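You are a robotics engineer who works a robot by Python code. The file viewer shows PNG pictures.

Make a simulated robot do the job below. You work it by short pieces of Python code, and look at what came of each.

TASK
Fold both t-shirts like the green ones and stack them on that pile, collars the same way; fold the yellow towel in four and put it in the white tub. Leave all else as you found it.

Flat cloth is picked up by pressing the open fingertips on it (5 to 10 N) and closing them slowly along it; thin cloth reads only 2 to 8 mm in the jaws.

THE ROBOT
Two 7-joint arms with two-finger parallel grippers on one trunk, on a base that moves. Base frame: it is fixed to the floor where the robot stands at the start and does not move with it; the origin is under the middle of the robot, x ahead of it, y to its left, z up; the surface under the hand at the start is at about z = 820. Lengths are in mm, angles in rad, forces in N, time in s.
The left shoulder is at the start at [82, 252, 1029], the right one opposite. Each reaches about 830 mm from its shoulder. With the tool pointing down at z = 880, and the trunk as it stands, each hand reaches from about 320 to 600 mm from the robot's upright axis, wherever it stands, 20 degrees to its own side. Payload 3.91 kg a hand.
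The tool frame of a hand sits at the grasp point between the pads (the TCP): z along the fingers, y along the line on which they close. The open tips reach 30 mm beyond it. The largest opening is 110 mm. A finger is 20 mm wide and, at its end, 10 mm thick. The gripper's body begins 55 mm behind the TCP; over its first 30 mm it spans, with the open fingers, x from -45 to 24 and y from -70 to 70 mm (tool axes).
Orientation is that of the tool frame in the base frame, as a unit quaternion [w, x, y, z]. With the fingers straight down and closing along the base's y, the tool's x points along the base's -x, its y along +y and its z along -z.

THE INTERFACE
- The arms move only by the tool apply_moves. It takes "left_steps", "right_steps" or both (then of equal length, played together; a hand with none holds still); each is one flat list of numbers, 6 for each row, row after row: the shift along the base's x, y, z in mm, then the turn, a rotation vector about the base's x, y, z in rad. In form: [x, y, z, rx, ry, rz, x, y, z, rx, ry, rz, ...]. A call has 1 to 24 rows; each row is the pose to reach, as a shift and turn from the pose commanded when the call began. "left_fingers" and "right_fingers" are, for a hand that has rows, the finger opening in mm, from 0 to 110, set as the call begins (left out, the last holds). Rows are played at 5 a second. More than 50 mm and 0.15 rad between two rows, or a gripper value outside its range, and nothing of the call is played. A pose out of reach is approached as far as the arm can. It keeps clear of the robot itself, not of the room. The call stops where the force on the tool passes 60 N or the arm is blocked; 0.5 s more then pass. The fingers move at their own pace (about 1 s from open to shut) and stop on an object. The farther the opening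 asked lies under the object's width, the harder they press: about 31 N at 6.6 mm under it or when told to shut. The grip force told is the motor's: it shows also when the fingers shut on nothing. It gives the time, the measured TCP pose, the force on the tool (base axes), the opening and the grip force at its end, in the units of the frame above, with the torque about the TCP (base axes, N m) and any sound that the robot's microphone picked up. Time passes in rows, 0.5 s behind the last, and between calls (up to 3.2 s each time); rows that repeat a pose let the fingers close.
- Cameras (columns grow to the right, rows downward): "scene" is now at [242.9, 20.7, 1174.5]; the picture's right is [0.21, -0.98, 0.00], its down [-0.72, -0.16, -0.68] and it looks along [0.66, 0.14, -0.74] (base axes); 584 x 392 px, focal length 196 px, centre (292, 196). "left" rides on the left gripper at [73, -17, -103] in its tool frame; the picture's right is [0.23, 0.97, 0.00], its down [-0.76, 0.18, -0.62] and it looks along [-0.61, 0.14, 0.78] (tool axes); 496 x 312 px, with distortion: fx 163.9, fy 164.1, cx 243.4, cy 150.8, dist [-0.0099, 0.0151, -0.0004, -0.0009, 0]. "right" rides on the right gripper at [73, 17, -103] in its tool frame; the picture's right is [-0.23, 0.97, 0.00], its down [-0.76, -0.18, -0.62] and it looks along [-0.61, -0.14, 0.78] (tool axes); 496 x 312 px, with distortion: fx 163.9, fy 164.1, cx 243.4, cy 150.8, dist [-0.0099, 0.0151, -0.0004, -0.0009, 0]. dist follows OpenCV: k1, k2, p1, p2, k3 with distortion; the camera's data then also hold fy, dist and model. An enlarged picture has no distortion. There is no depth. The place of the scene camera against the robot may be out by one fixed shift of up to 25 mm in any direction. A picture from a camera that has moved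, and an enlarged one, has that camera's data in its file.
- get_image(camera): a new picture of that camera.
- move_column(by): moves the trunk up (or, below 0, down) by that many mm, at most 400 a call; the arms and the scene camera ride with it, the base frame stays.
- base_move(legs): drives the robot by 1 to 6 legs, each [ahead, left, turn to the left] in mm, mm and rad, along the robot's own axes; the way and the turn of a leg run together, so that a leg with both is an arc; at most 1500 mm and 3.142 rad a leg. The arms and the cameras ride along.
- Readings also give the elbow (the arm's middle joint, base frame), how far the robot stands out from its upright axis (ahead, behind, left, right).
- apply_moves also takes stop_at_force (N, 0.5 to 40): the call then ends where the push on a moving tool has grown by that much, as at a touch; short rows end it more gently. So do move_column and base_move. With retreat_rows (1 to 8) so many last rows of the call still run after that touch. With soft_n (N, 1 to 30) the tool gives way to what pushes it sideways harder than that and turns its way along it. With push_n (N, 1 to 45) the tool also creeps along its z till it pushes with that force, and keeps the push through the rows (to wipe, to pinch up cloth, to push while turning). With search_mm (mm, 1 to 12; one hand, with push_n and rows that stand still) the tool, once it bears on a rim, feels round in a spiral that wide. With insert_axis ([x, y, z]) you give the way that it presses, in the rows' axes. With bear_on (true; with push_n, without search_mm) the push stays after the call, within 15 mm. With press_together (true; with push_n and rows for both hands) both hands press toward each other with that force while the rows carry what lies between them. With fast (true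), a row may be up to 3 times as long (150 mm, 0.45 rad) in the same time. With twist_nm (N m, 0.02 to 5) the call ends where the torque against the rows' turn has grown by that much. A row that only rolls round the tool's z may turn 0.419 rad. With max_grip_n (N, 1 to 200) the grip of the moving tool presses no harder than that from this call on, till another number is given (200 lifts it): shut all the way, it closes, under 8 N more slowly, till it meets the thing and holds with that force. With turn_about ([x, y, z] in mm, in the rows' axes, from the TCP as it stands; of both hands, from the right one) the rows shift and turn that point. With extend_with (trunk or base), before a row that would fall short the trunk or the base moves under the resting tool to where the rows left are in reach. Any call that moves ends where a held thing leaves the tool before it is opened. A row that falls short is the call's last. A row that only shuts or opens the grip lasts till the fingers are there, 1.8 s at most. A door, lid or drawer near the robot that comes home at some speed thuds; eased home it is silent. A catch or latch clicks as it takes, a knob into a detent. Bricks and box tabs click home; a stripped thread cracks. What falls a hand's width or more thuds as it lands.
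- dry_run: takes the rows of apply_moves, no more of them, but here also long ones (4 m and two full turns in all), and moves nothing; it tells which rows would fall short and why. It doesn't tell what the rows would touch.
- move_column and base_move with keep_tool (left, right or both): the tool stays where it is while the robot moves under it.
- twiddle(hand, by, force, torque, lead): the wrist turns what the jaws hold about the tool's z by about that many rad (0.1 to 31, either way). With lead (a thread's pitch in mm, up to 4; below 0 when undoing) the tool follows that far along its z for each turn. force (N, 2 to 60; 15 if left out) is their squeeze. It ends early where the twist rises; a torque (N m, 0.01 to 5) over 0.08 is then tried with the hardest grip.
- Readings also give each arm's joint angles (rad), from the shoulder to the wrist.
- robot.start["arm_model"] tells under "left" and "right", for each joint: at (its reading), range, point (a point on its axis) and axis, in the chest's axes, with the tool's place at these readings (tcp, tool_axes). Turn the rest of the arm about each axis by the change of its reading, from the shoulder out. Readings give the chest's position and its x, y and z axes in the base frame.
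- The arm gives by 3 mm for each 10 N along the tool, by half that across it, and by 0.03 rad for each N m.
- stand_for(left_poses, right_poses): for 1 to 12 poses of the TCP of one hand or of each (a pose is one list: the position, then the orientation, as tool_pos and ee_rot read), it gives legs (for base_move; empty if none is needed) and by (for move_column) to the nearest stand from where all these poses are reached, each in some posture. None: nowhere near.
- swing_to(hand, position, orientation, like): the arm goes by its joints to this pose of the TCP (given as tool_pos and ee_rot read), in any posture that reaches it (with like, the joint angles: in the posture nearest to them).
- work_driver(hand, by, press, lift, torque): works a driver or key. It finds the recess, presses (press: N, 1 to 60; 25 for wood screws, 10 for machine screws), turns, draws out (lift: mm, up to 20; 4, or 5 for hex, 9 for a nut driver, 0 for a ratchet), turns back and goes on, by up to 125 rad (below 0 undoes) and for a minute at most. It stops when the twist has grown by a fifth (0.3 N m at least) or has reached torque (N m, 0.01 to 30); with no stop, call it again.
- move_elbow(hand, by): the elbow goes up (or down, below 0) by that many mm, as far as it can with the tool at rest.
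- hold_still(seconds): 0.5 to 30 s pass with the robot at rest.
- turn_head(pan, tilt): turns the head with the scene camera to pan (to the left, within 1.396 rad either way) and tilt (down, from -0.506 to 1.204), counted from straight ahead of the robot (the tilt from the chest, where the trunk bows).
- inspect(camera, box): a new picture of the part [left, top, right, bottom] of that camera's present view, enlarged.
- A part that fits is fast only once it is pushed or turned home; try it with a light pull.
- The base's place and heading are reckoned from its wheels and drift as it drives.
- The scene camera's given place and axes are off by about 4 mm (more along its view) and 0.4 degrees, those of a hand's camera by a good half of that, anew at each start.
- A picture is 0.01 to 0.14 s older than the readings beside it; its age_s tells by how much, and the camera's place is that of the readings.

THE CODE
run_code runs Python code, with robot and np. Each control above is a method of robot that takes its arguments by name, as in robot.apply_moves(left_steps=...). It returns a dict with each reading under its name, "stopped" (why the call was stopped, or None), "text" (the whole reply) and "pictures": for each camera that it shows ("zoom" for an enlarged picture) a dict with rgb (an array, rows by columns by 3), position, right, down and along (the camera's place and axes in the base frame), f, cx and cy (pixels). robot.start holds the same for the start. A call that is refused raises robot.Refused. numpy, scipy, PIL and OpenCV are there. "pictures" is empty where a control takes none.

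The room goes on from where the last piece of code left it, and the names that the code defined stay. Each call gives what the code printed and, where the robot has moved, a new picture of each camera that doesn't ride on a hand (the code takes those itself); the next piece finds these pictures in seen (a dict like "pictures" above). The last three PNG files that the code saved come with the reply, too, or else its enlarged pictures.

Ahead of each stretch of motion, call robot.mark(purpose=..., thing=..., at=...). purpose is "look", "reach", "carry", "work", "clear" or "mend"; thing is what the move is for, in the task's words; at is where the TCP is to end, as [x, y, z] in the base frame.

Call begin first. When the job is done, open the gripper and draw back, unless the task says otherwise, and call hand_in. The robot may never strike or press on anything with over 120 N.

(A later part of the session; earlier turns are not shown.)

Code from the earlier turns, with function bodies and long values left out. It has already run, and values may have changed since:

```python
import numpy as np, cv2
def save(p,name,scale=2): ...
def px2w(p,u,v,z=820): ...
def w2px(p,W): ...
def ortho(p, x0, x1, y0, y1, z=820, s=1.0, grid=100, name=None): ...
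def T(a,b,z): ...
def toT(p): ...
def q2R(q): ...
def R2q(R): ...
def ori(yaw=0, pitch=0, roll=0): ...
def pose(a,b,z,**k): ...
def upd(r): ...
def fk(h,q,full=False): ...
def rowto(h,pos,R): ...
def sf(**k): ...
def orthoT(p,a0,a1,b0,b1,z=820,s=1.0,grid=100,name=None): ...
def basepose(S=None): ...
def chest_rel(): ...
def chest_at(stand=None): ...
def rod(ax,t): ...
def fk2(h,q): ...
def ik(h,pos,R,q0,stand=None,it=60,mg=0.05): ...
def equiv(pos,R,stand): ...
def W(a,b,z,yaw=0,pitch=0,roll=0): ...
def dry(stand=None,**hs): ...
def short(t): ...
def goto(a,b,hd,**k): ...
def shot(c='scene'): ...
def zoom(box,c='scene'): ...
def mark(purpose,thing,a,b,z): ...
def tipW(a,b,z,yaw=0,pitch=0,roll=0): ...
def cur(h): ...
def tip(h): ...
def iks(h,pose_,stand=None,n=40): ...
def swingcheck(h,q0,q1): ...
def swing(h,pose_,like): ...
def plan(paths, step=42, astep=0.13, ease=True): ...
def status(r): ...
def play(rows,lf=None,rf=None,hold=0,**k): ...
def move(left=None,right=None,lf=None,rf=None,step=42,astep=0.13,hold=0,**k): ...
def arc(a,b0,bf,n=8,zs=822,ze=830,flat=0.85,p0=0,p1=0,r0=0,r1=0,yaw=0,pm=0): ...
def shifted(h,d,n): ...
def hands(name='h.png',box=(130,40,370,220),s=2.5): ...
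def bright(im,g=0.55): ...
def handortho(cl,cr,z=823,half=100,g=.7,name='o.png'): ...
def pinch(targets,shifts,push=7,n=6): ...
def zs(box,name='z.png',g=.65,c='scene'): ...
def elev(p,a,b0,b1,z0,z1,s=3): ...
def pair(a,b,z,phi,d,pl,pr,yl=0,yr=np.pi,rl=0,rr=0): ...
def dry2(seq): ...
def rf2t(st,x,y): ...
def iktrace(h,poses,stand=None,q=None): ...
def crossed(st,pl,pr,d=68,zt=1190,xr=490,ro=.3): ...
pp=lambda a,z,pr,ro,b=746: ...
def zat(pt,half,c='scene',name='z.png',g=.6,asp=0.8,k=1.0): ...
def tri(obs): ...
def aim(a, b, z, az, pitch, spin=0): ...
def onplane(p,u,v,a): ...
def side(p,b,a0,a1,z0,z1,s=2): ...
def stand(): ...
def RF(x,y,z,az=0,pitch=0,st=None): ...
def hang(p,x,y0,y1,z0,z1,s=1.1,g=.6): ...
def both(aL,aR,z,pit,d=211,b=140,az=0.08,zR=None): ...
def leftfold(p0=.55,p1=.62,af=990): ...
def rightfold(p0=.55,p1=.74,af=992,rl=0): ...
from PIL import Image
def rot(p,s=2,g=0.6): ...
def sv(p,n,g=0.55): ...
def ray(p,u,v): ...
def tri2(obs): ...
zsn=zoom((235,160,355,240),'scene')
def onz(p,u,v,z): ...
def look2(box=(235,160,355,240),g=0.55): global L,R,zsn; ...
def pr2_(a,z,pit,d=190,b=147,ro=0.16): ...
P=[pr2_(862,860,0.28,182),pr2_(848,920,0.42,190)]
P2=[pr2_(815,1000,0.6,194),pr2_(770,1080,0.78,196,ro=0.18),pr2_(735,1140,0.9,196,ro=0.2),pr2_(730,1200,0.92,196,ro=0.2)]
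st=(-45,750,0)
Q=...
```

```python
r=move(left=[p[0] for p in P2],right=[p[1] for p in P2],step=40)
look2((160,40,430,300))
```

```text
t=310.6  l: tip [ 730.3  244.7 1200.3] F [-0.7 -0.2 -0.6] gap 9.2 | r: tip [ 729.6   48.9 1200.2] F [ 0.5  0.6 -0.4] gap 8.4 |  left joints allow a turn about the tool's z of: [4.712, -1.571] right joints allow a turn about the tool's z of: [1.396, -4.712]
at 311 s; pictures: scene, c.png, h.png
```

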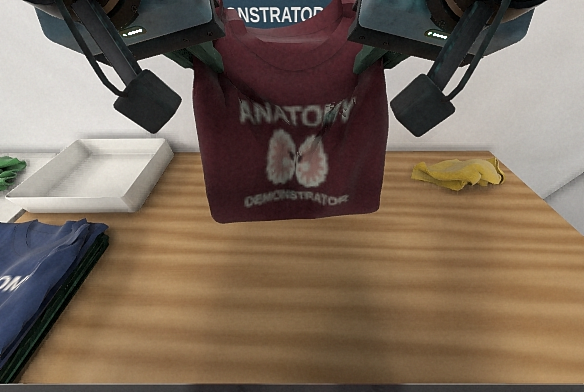

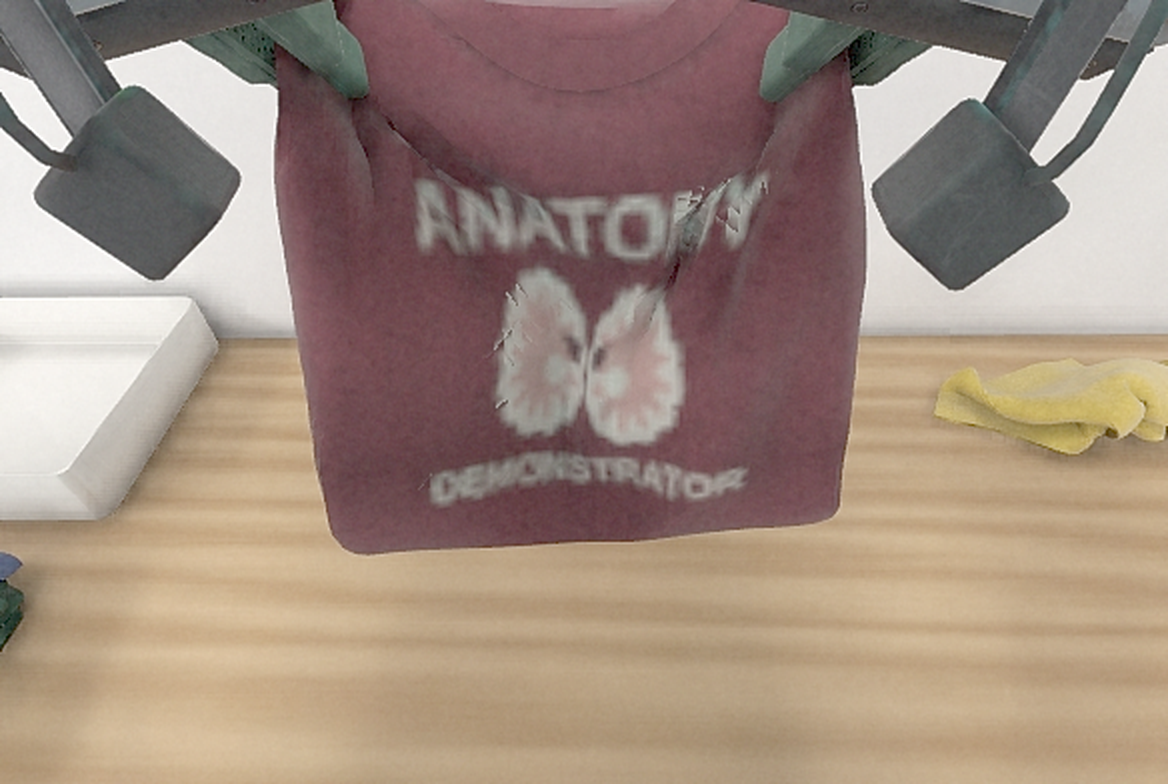

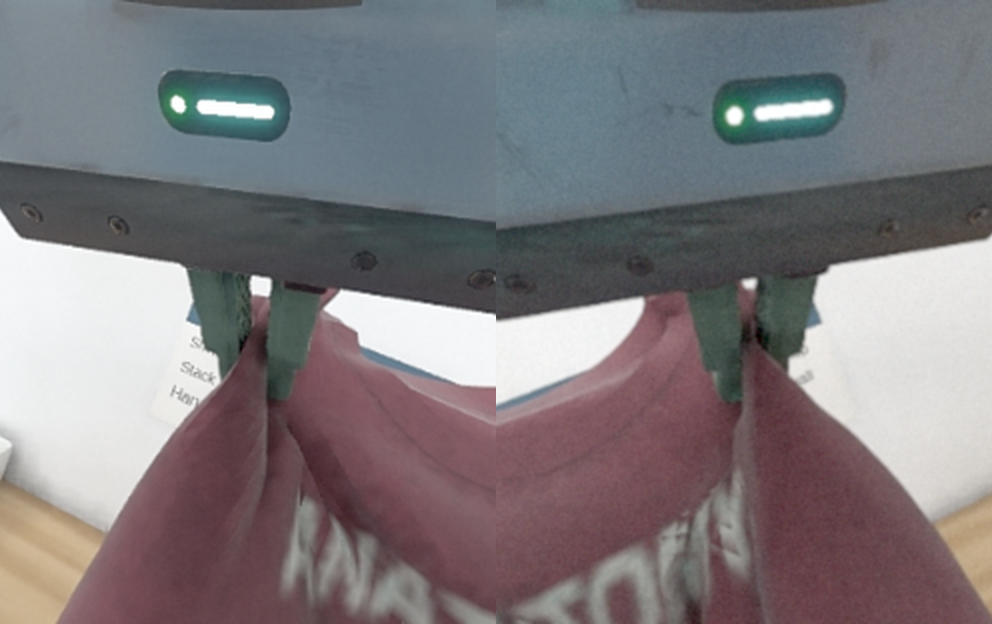

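```python
mark('carry','red t-shirt',450,750,1200)
r=goto(-45,745,0)
print(stand(),tip('left'),tip('right'))
p=shot('scene'); L=shot('left'); R=shot('right')
a=rot(L);b=rot(R)
im=Image.new('RGB',(a.width,a.height*2)); im.paste(a,(0,0)); im.paste(b,(0,a.height)); im.save('h.png')
Image.fromarray((255*(np.asarray(p['rgb'])/255.)**0.6).astype(np.uint8)).resize((1168,784),Image.LANCZOS).save('c.png')
```

```text
stand [-37.8 756.8] -0.003 None
(np.float64(-37.75234608394727), np.float64(756.8369311583294), -0.0030000000000000027) [ 460.16314753  856.58129169 1199.60541285] [ 459.20549348  660.98168515 1199.92757936]
at 317 s; pictures: scene, h.png, c.png
```

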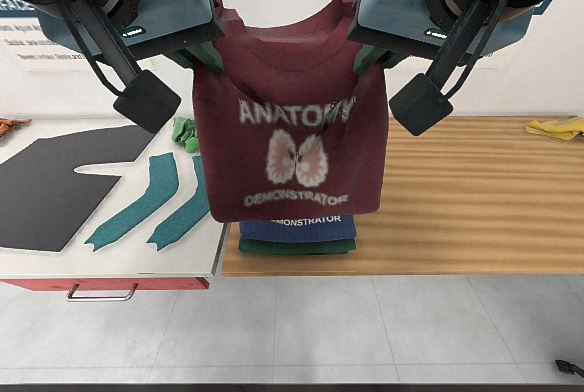

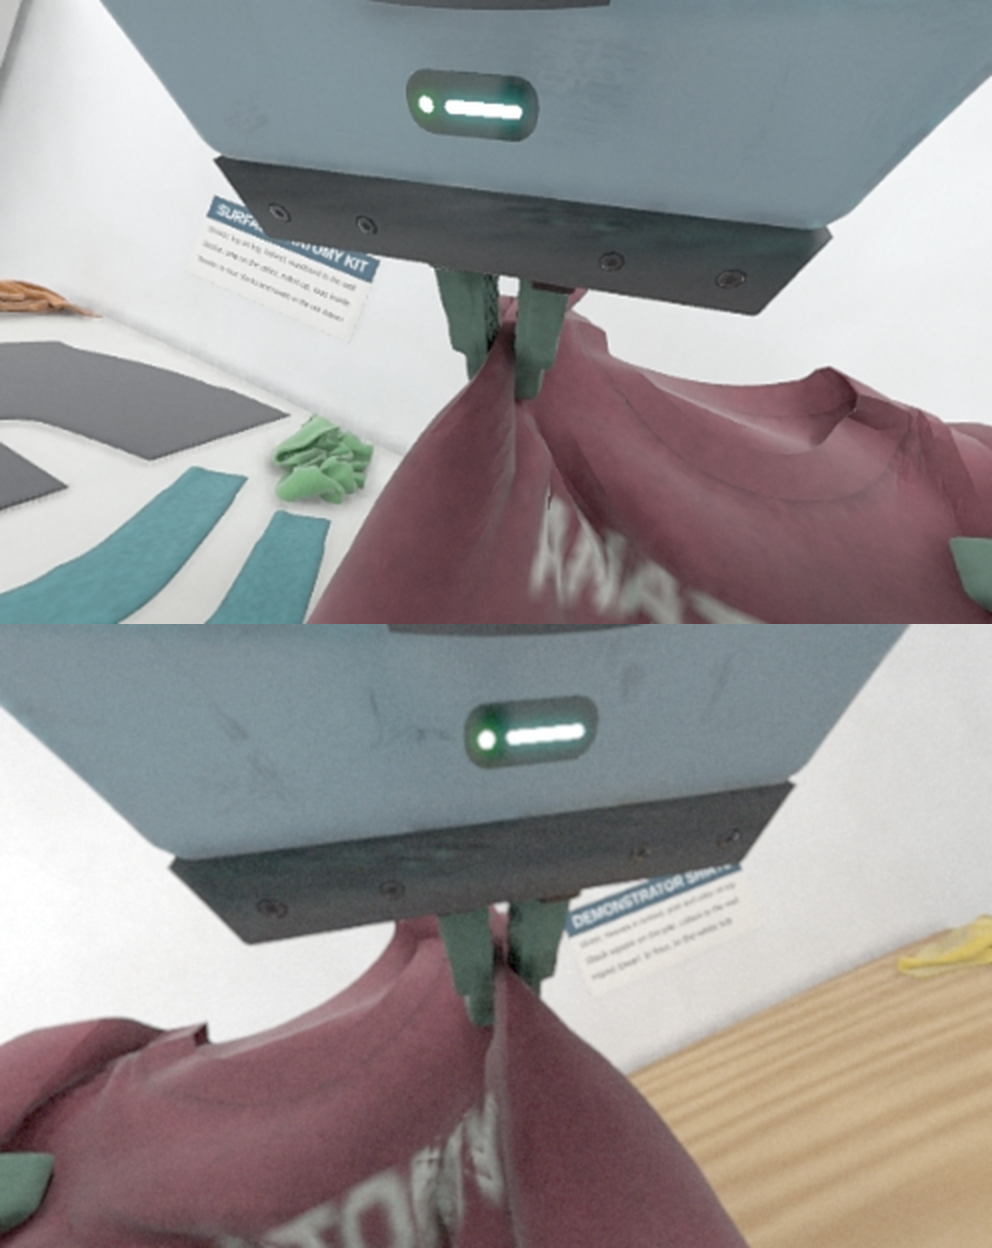

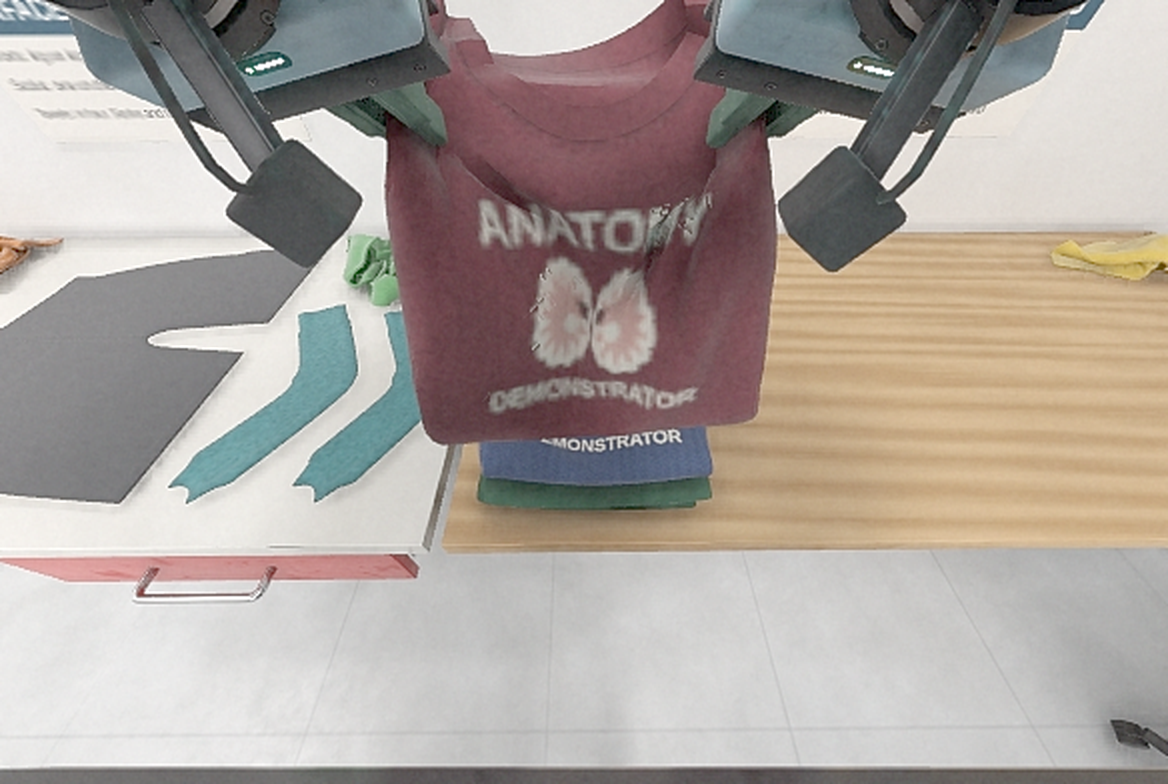

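```python
for n,u,v,z in (('gL',478,497,845),('gR',711,497,845),('gM',600,504,845),('bL',481,472,868),('bR',713,468,868),('bM',600,484,862),('table',600,548,820)):
    print(n,np.round(onz(p,u/2,v/2,z)))
for z in (950,965,980,1000):
    print(z,[np.round(onz(p,u/2,v/2,z)) for u,v in((428,438),(600,433),(757,415))])
```

```text
gL [387. 880. 845.]
gR [384. 606. 845.]
gM [377. 737. 845.]
bL [407. 875. 868.]
bR [409. 604. 868.]
bM [393. 737. 862.]
table [335. 738. 820.]
950 [array([399., 910., 950.]), array([403., 739., 950.]), array([424., 575., 950.])]
965 [array([389., 903., 965.]), array([393., 740., 965.]), array([412., 584., 965.])]
980 [array([378., 896., 980.]), array([382., 741., 980.]), array([401., 592., 980.])]
1000 [array([ 364.,  887., 1000.]), array([ 368.,  742., 1000.]), array([ 386.,  603., 1000.])]
at 317 s; pictures: none, as the robot has not moved
```

```python
mark('carry','red t-shirt',636,744,888)
Q=[pr2_(449,1150,0.9,196,756,0.2),pr2_(446,1104,0.85,196,755,0.2),pr2_(490,1060,0.74,196,752,0.19),pr2_(537,1013,0.6,196,749,0.18),pr2_(600,945,0.4,196,745,0.16)]
print(short(dry(None,left=[q[0] for q in Q],right=[q[1] for q in Q])))
r=move(left=[q[0] for q in Q],right=[q[1] for q in Q],step=30)
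look2((205,140,385,280))
p=shot('scene')
orthoT(p,330,780,540,940,875,2,50,'o.png')
```

```text
ok
t=321.3  l: tip [600.7 843.8 945.4] F [-0.6 -0.5  0. ] gap 9.2 | r: tip [599.5 647.  944.5] F [0.3 0.7 0. ] gap 8.4 |  left joints allow a turn about the tool's z of: [4.189, -1.92] right joints allow a turn about the tool's z of: [1.92, -4.014]
at 322 s; pictures: scene, c.png, h.png, o.png
```

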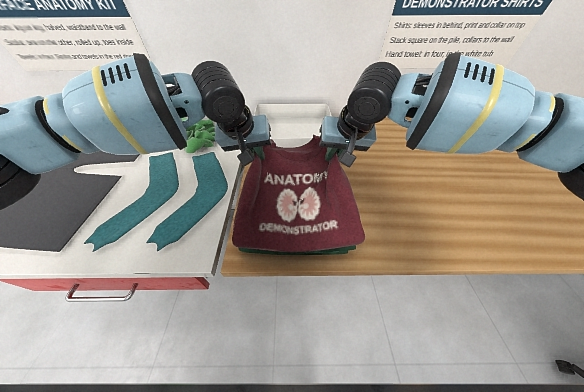

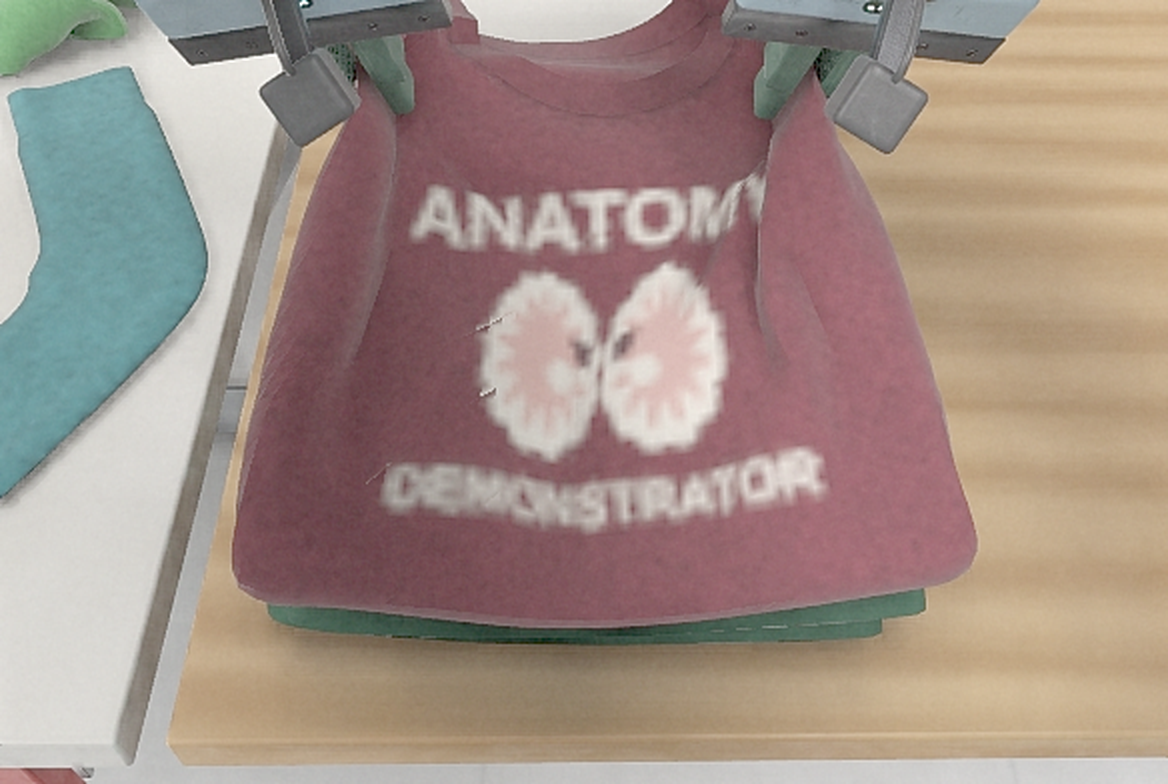

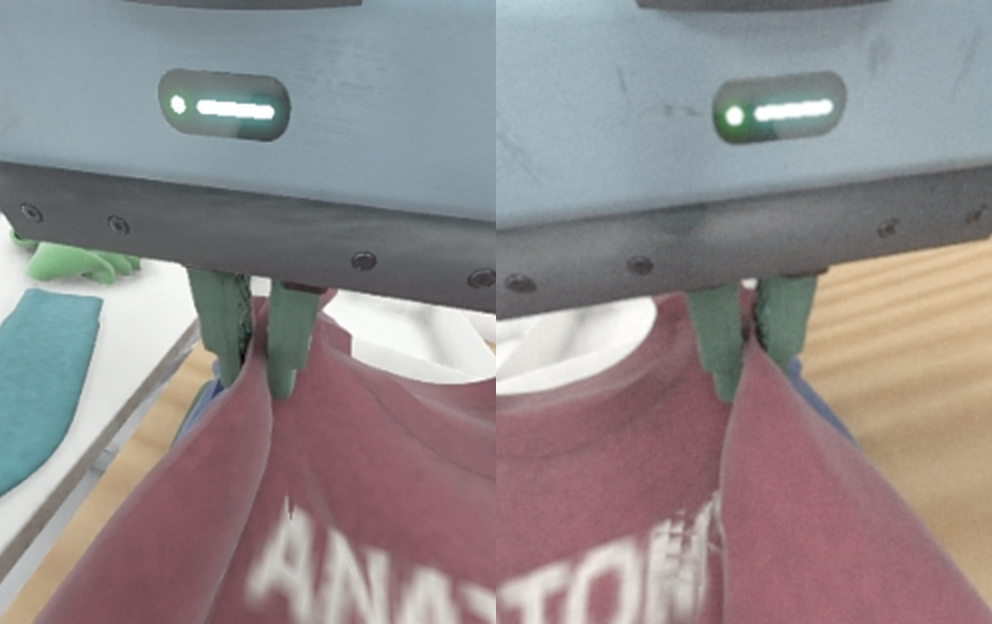

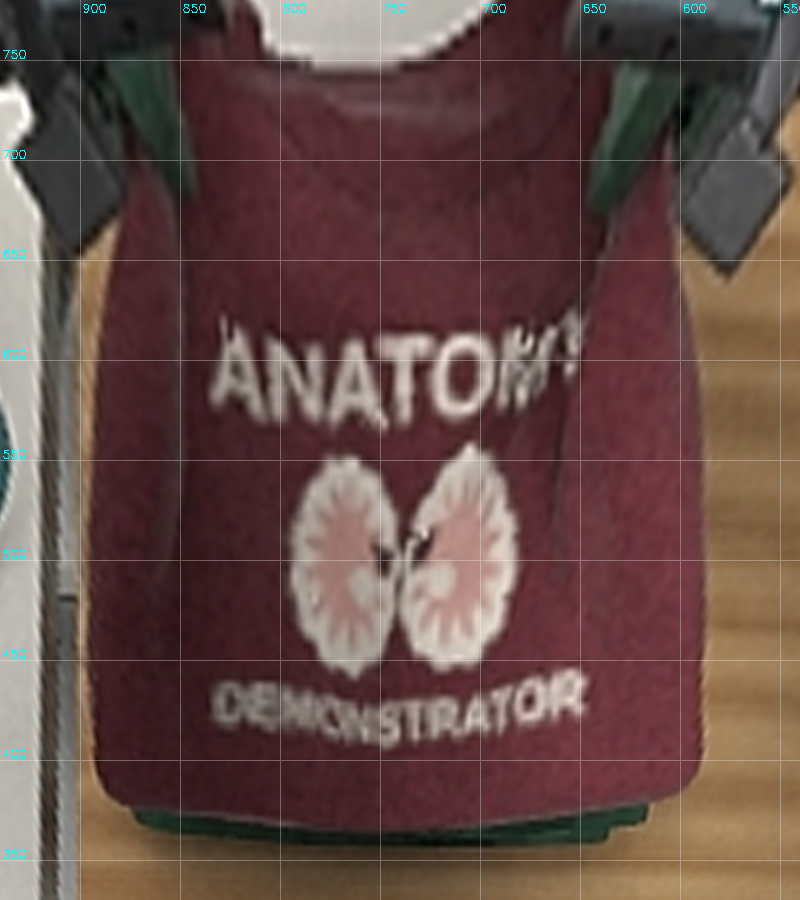

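```python
Q=[pr2_(628,918,0.3,198,743,0.16),pr2_(641,897,0.22,200,742,0.14),pr2_(642,888,0.2,200,742,0.12)]
print(short(dry(None,left=[q[0] for q in Q],right=[q[1] for q in Q])))
r=move(left=[q[0] for q in Q],right=[q[1] for q in Q],step=20)
look2((205,140,385,280))
```

```text
ok
t=323.1  l: tip [640.9 841.9 888.9] F [-0.5 -0.8  2.6] gap 9.2 | r: tip [641.4 642.1 889.1] F [0.  0.6 1.8] gap 8.4 |  left joints allow a turn about the tool's z of: [3.665, -2.094] right joints allow a turn about the tool's z of: [2.269, -3.665]
at 324 s; pictures: scene, c.png, h.png
```

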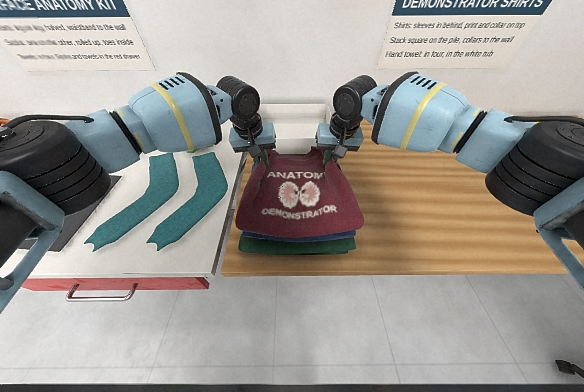

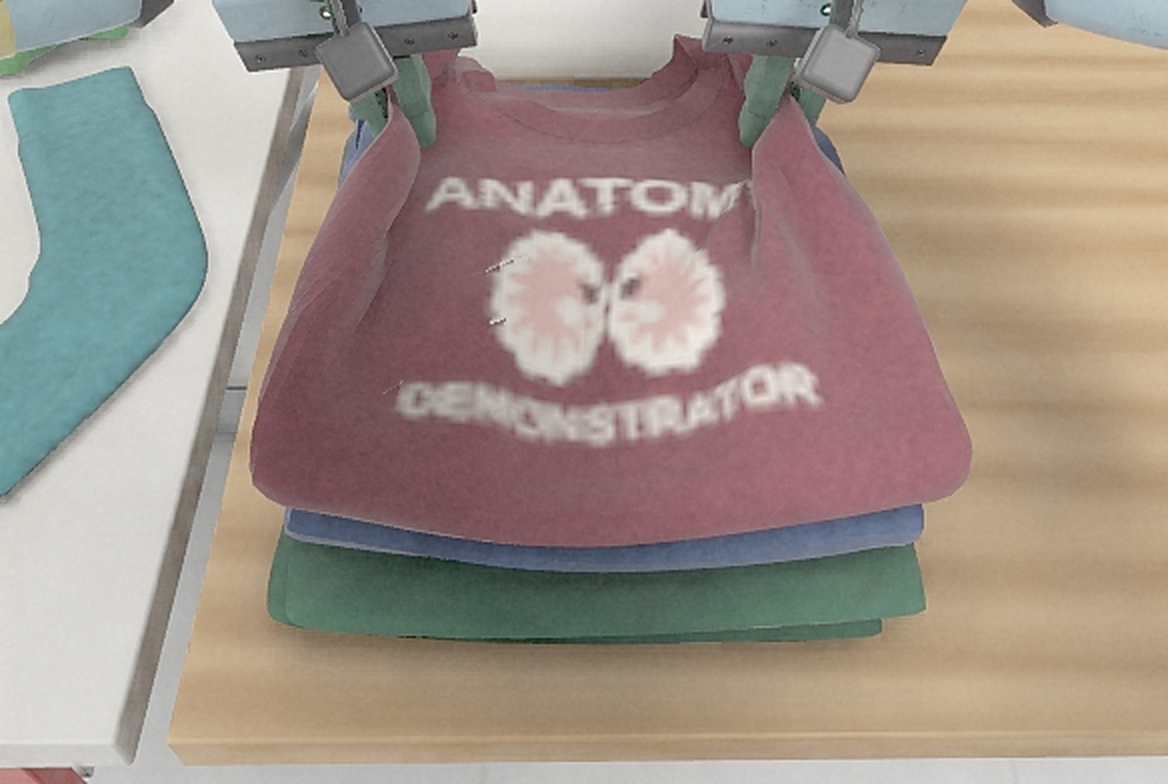

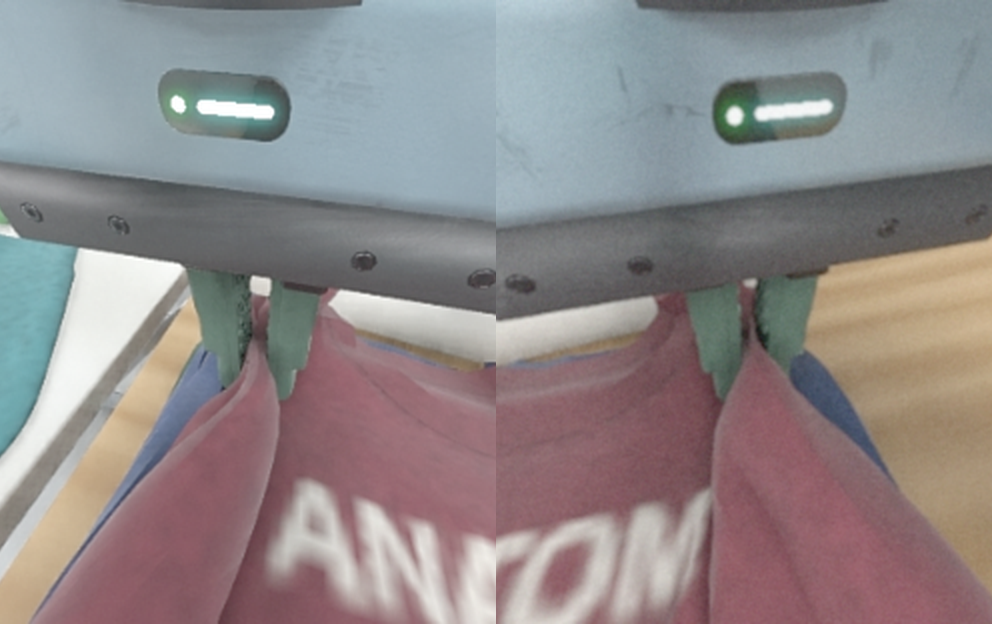

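```python
for n,u,v,z in (('gM',600,636,845),('bM',590,571,862),('rM',590,547,880),('rL',255,480,890),('rR',968,480,890),('bL',287,530,866),('bR',922,530,866),('neckR',677,37,905),('neckL',480,70,900)):
    print(n,np.round(onz(zsn,u/2,v/2,z)))
```

```text
gM [373. 742. 845.]
bM [393. 746. 862.]
rM [394. 746. 880.]
rL [421. 883. 890.]
rR [418. 591. 890.]
bL [412. 873. 866.]
bR [409. 606. 866.]
neckR [706. 689. 905.]
neckL [683. 801. 900.]
at 324 s; pictures: none, as the robot has not moved
```

```python
mark('clear','red t-shirt',620,742,1000)
Q=[pr2_(641,893,0.2,232,742,0.1),pr2_(641,898,0.2,268,742,0.06),pr2_(641,907,0.2,305,742,0.03),pr2_(638,935,0.22,345,742,0.0),pr2_(615,1000,0.3,400,742,0.0)]
print(short(dry(None,left=[q[0] for q in Q],right=[q[1] for q in Q])))
rows=plan({'left':[q[0] for q in Q],'right':[q[1] for q in Q]},step=20)
for k in rows: rows[k]=[cur(k)]*1+rows[k]
r=play(rows,lf=44,rf=44)
look2((215,130,375,265))
p=shot('scene')
orthoT(p,330,780,540,940,890,2,50,'o.png')
```

```text
ok
t=327.0  l: tip [615.8 942.4 999.4] F [-0.2  0.  -0.1] gap 44.2 | r: tip [615.9 541.3 999.2] F [ 0.5 -0.4 -0.5] gap 43.6 |  left joints allow a turn about the tool's z of: [3.84, -2.094] right joints allow a turn about the tool's z of: [2.094, -3.665]
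at 327 s; pictures: scene, c.png, h.png, o.png
```

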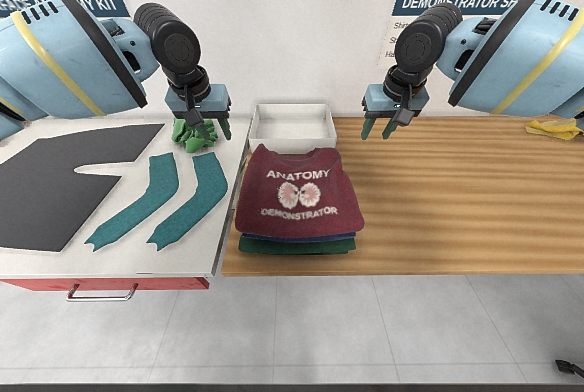

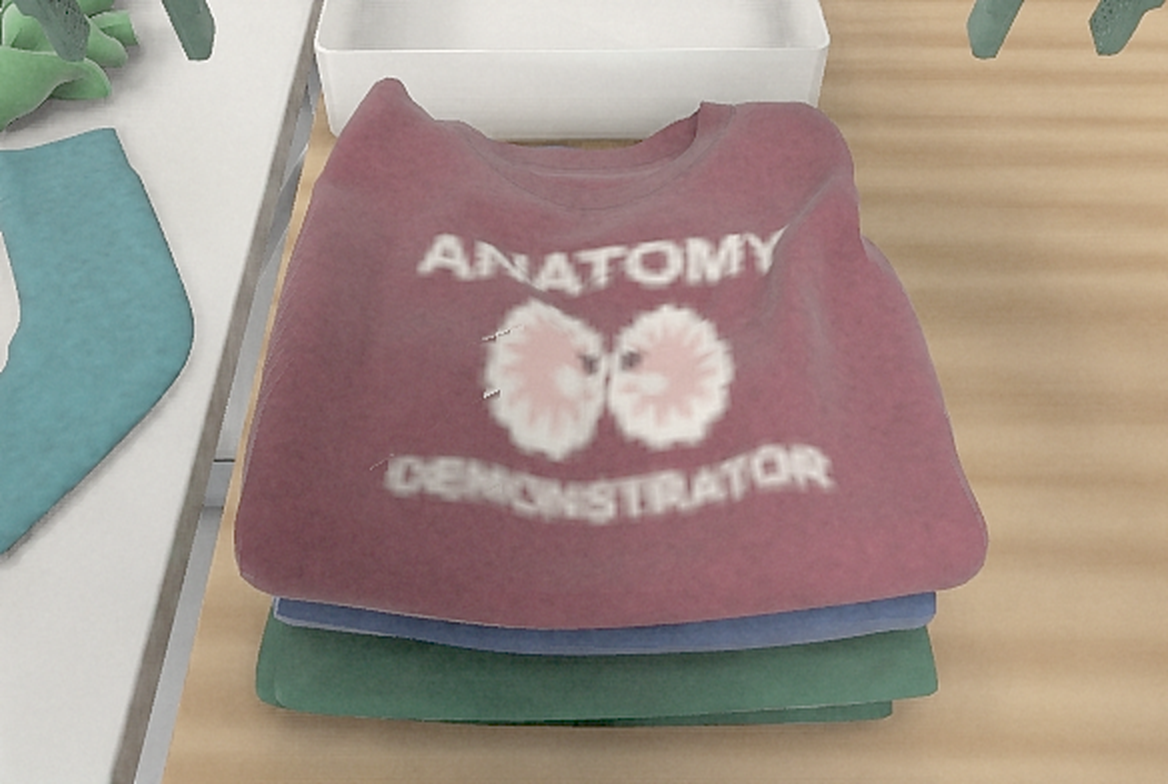

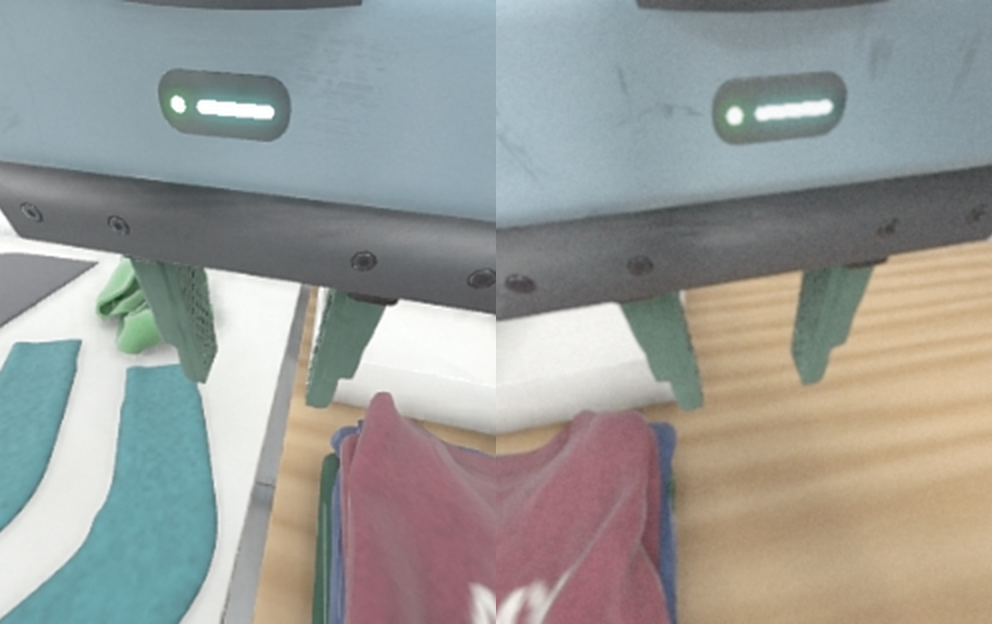

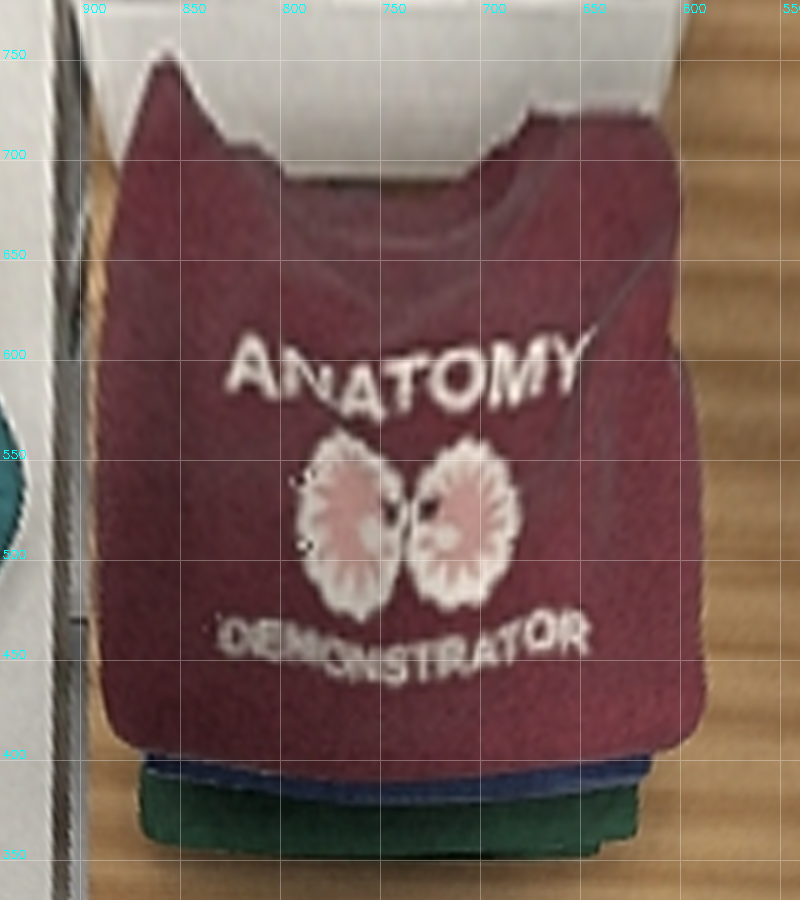

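```python
zl=zoom((150,0,330,130),'left'); zr=zoom((160,0,340,130),'right')
for q,n in((zl,'a.png'),(zr,'b.png')):
    Image.fromarray((255*(np.asarray(q['rgb'])/255.)**0.55).astype(np.uint8)).resize((992,624),Image.LANCZOS).save(n)
zl2=zoom((0,0,240,150),'left'); zr2=zoom((256,0,496,150),'right')
im=Image.new('RGB',(992,1248))
for i,q in enumerate((zl2,zr2)):
    im.paste(Image.fromarray((255*(np.asarray(q['rgb'])/255.)**0.55).astype(np.uint8)).resize((992,624),Image.LANCZOS),(0,624*i))
im.save('h.png')
```

```text
at 327 s; pictures: a.png, b.png, h.png
```

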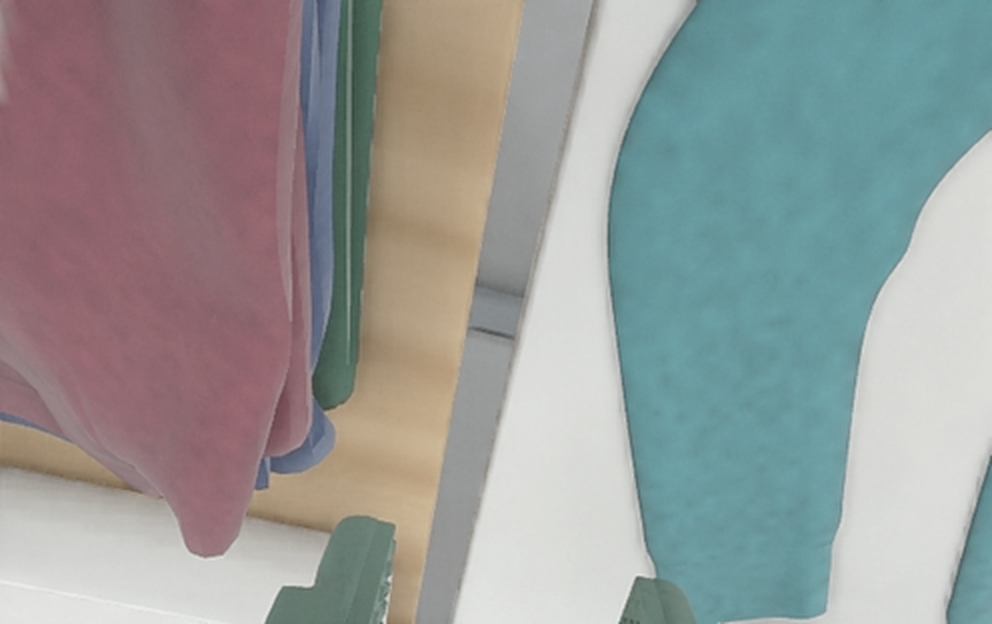

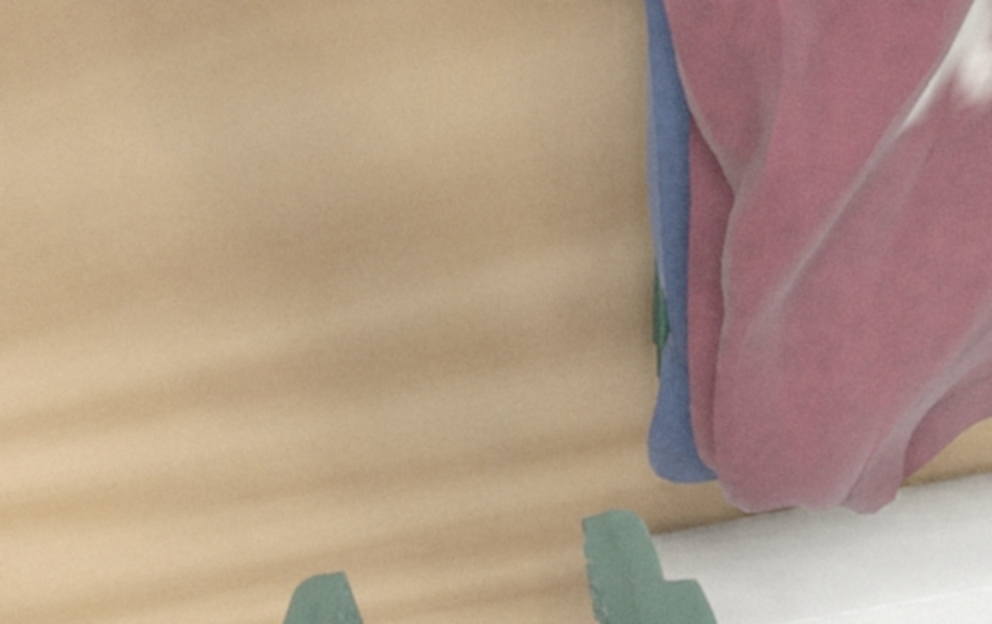

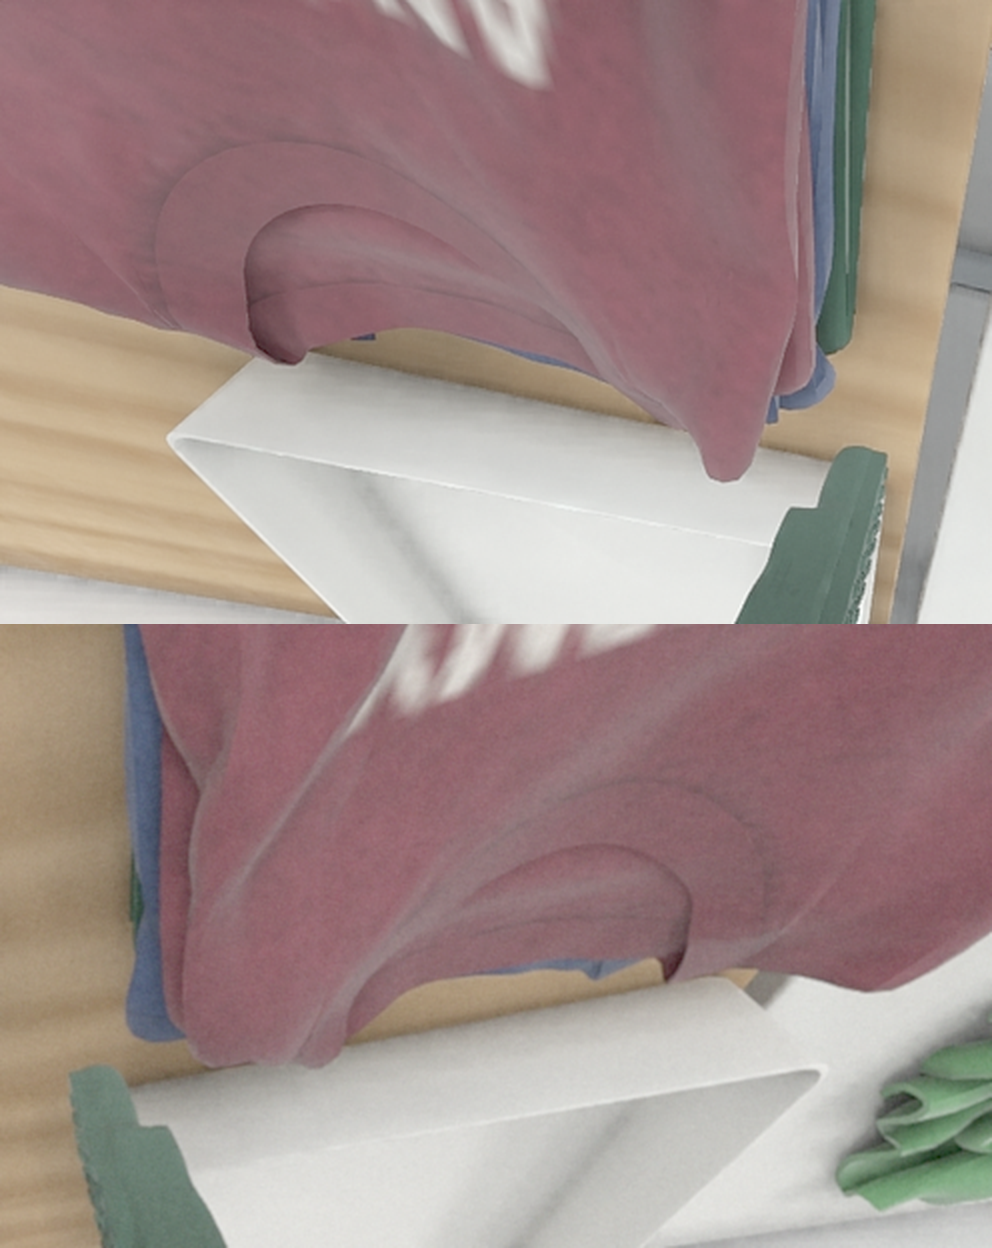

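```python
print('L peak',tri2([(zl,205/2,556/2),(zsn,388/2,78/2),(zr2,880/2,(992-624)/2)]))
print('R neck',tri2([(zl2,295/2,363/2),(zsn,702/2,102/2),(zr,880/2,513/2)]))
print('A',tri2([(zl2,545/2,85/2),(zsn,437/2,236/2)]))
print('Y',tri2([(zr2,350/2,(735-624)/2),(zsn,790/2,230/2)]))
print('front neck',tri2([(zl2,350/2,208/2),(zr2,580/2,(848-624)/2),(zsn,600/2,188/2)]))
print('tub corner R',tri2([(zl2,168/2,437/2),(zsn,828/2,42/2)]))
print('tub corner L',tri2([(zr2,825/2,(1072-624)/2),(zsn,315/2,45/2)]))
```

```text
L peak (array([718.8, 851.1, 913. ]), [1.8, 2.5, 4.2])
R neck (array([729.8, 676.8, 886.2]), [2.4, 3.5, 3.4])
A (array([597.4, 816.4, 901.4]), [0.3, 0.3])
Y (array([592.6, 647.3, 910.8]), [3.1, 3.1])
front neck (array([652.9, 737. , 889.1]), [0.7, 3.5, 3.8])
tub corner R (array([795. , 589.3, 882.2]), [0.6, 0.6])
tub corner L (array([796.2, 905.9, 886.4]), [3.4, 3.4])
at 327 s; pictures: none, as the robot has not moved
```

```python
mark('reach','yellow towel',888,-245,1000)
r=goto(228,-30,0)
print(stand(),tip('left'),tip('right'))
zs((370,130,540,215),'z.png',0.8)
R=shot('right'); rot(R,2,0.8).save('h.png')
```

```text
stand [230.9 -27.5] -0.016 None
(np.float64(230.9189217453035), np.float64(-27.46764605834283), -0.016000000000000014) [882.95768416 154.54246242 999.14880248] [ 878.68506197 -246.15549728  999.51435843]
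at 334 s; pictures: scene, z.png, h.png
```

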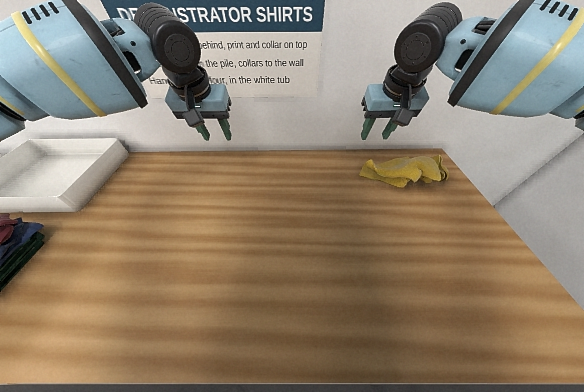

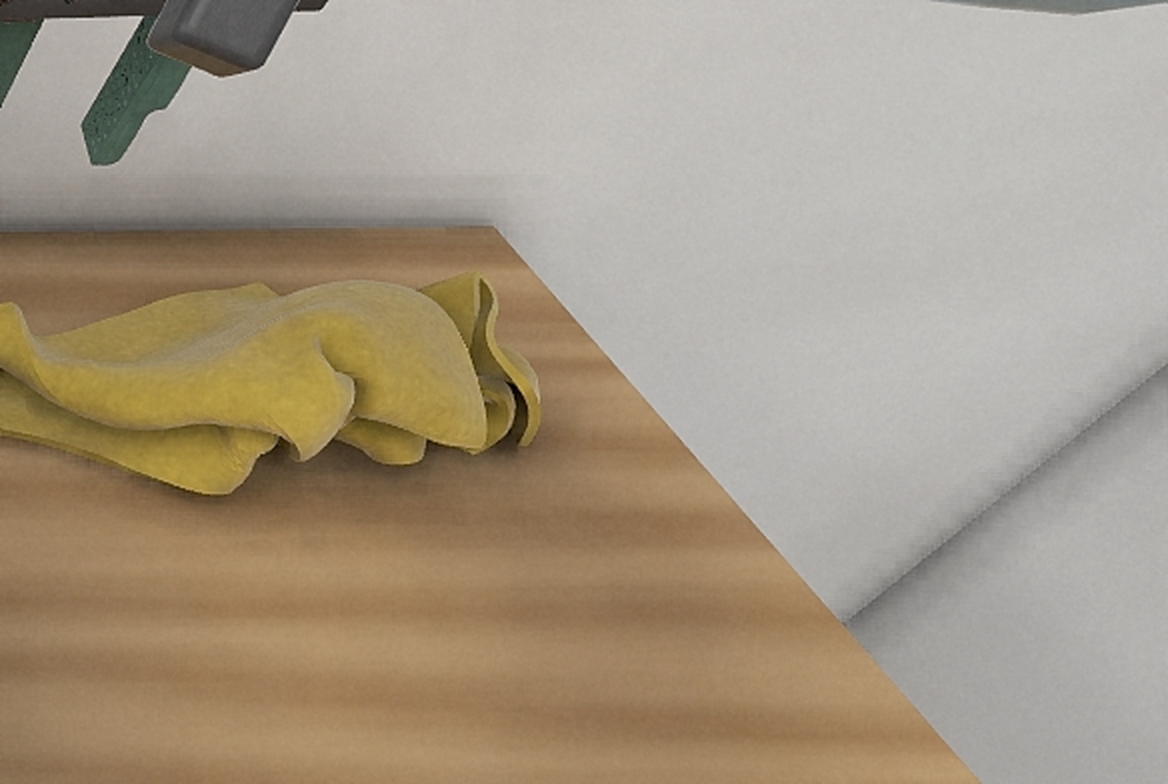

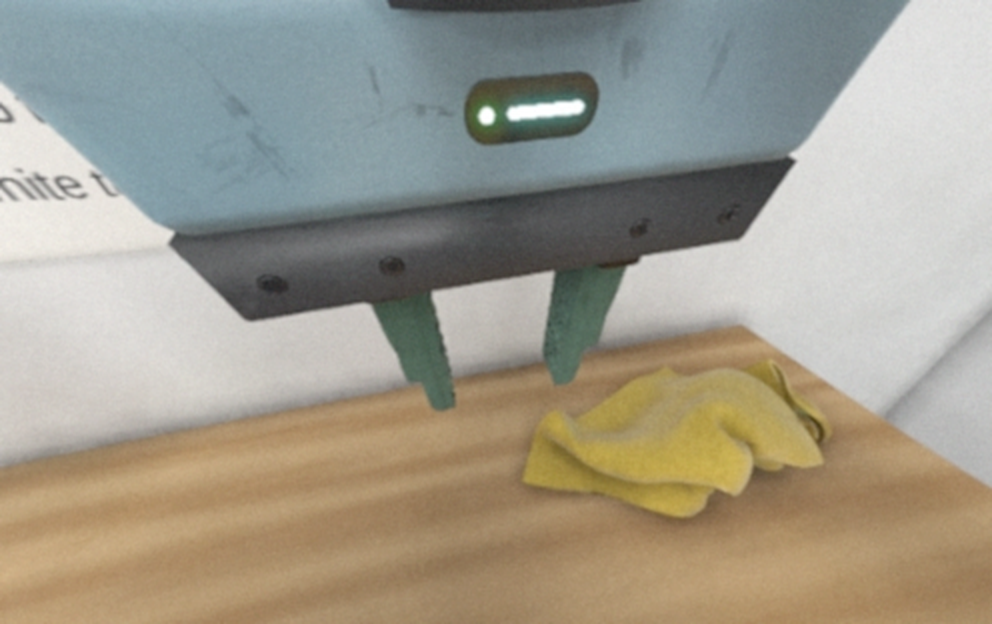

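```python
def big(q,n,g=0.7,rot180=False):
    im=Image.fromarray((255*(np.asarray(q['rgb'])/255.)**g).astype(np.uint8))
    im=im.resize((im.width*2,im.height*2),Image.LANCZOS)
    if rot180: im=im.rotate(180)
    im.save(n)
zsn=zoom((352,135,456,205),'scene'); big(zsn,'c.png')
zr=zoom((70,35,245,145),'right'); big(zr,'b.png',rot180=True)
L=shot('left'); rot(L,2,0.8).save('a.png')
```

```text
at 334 s; pictures: c.png, b.png, a.png
```

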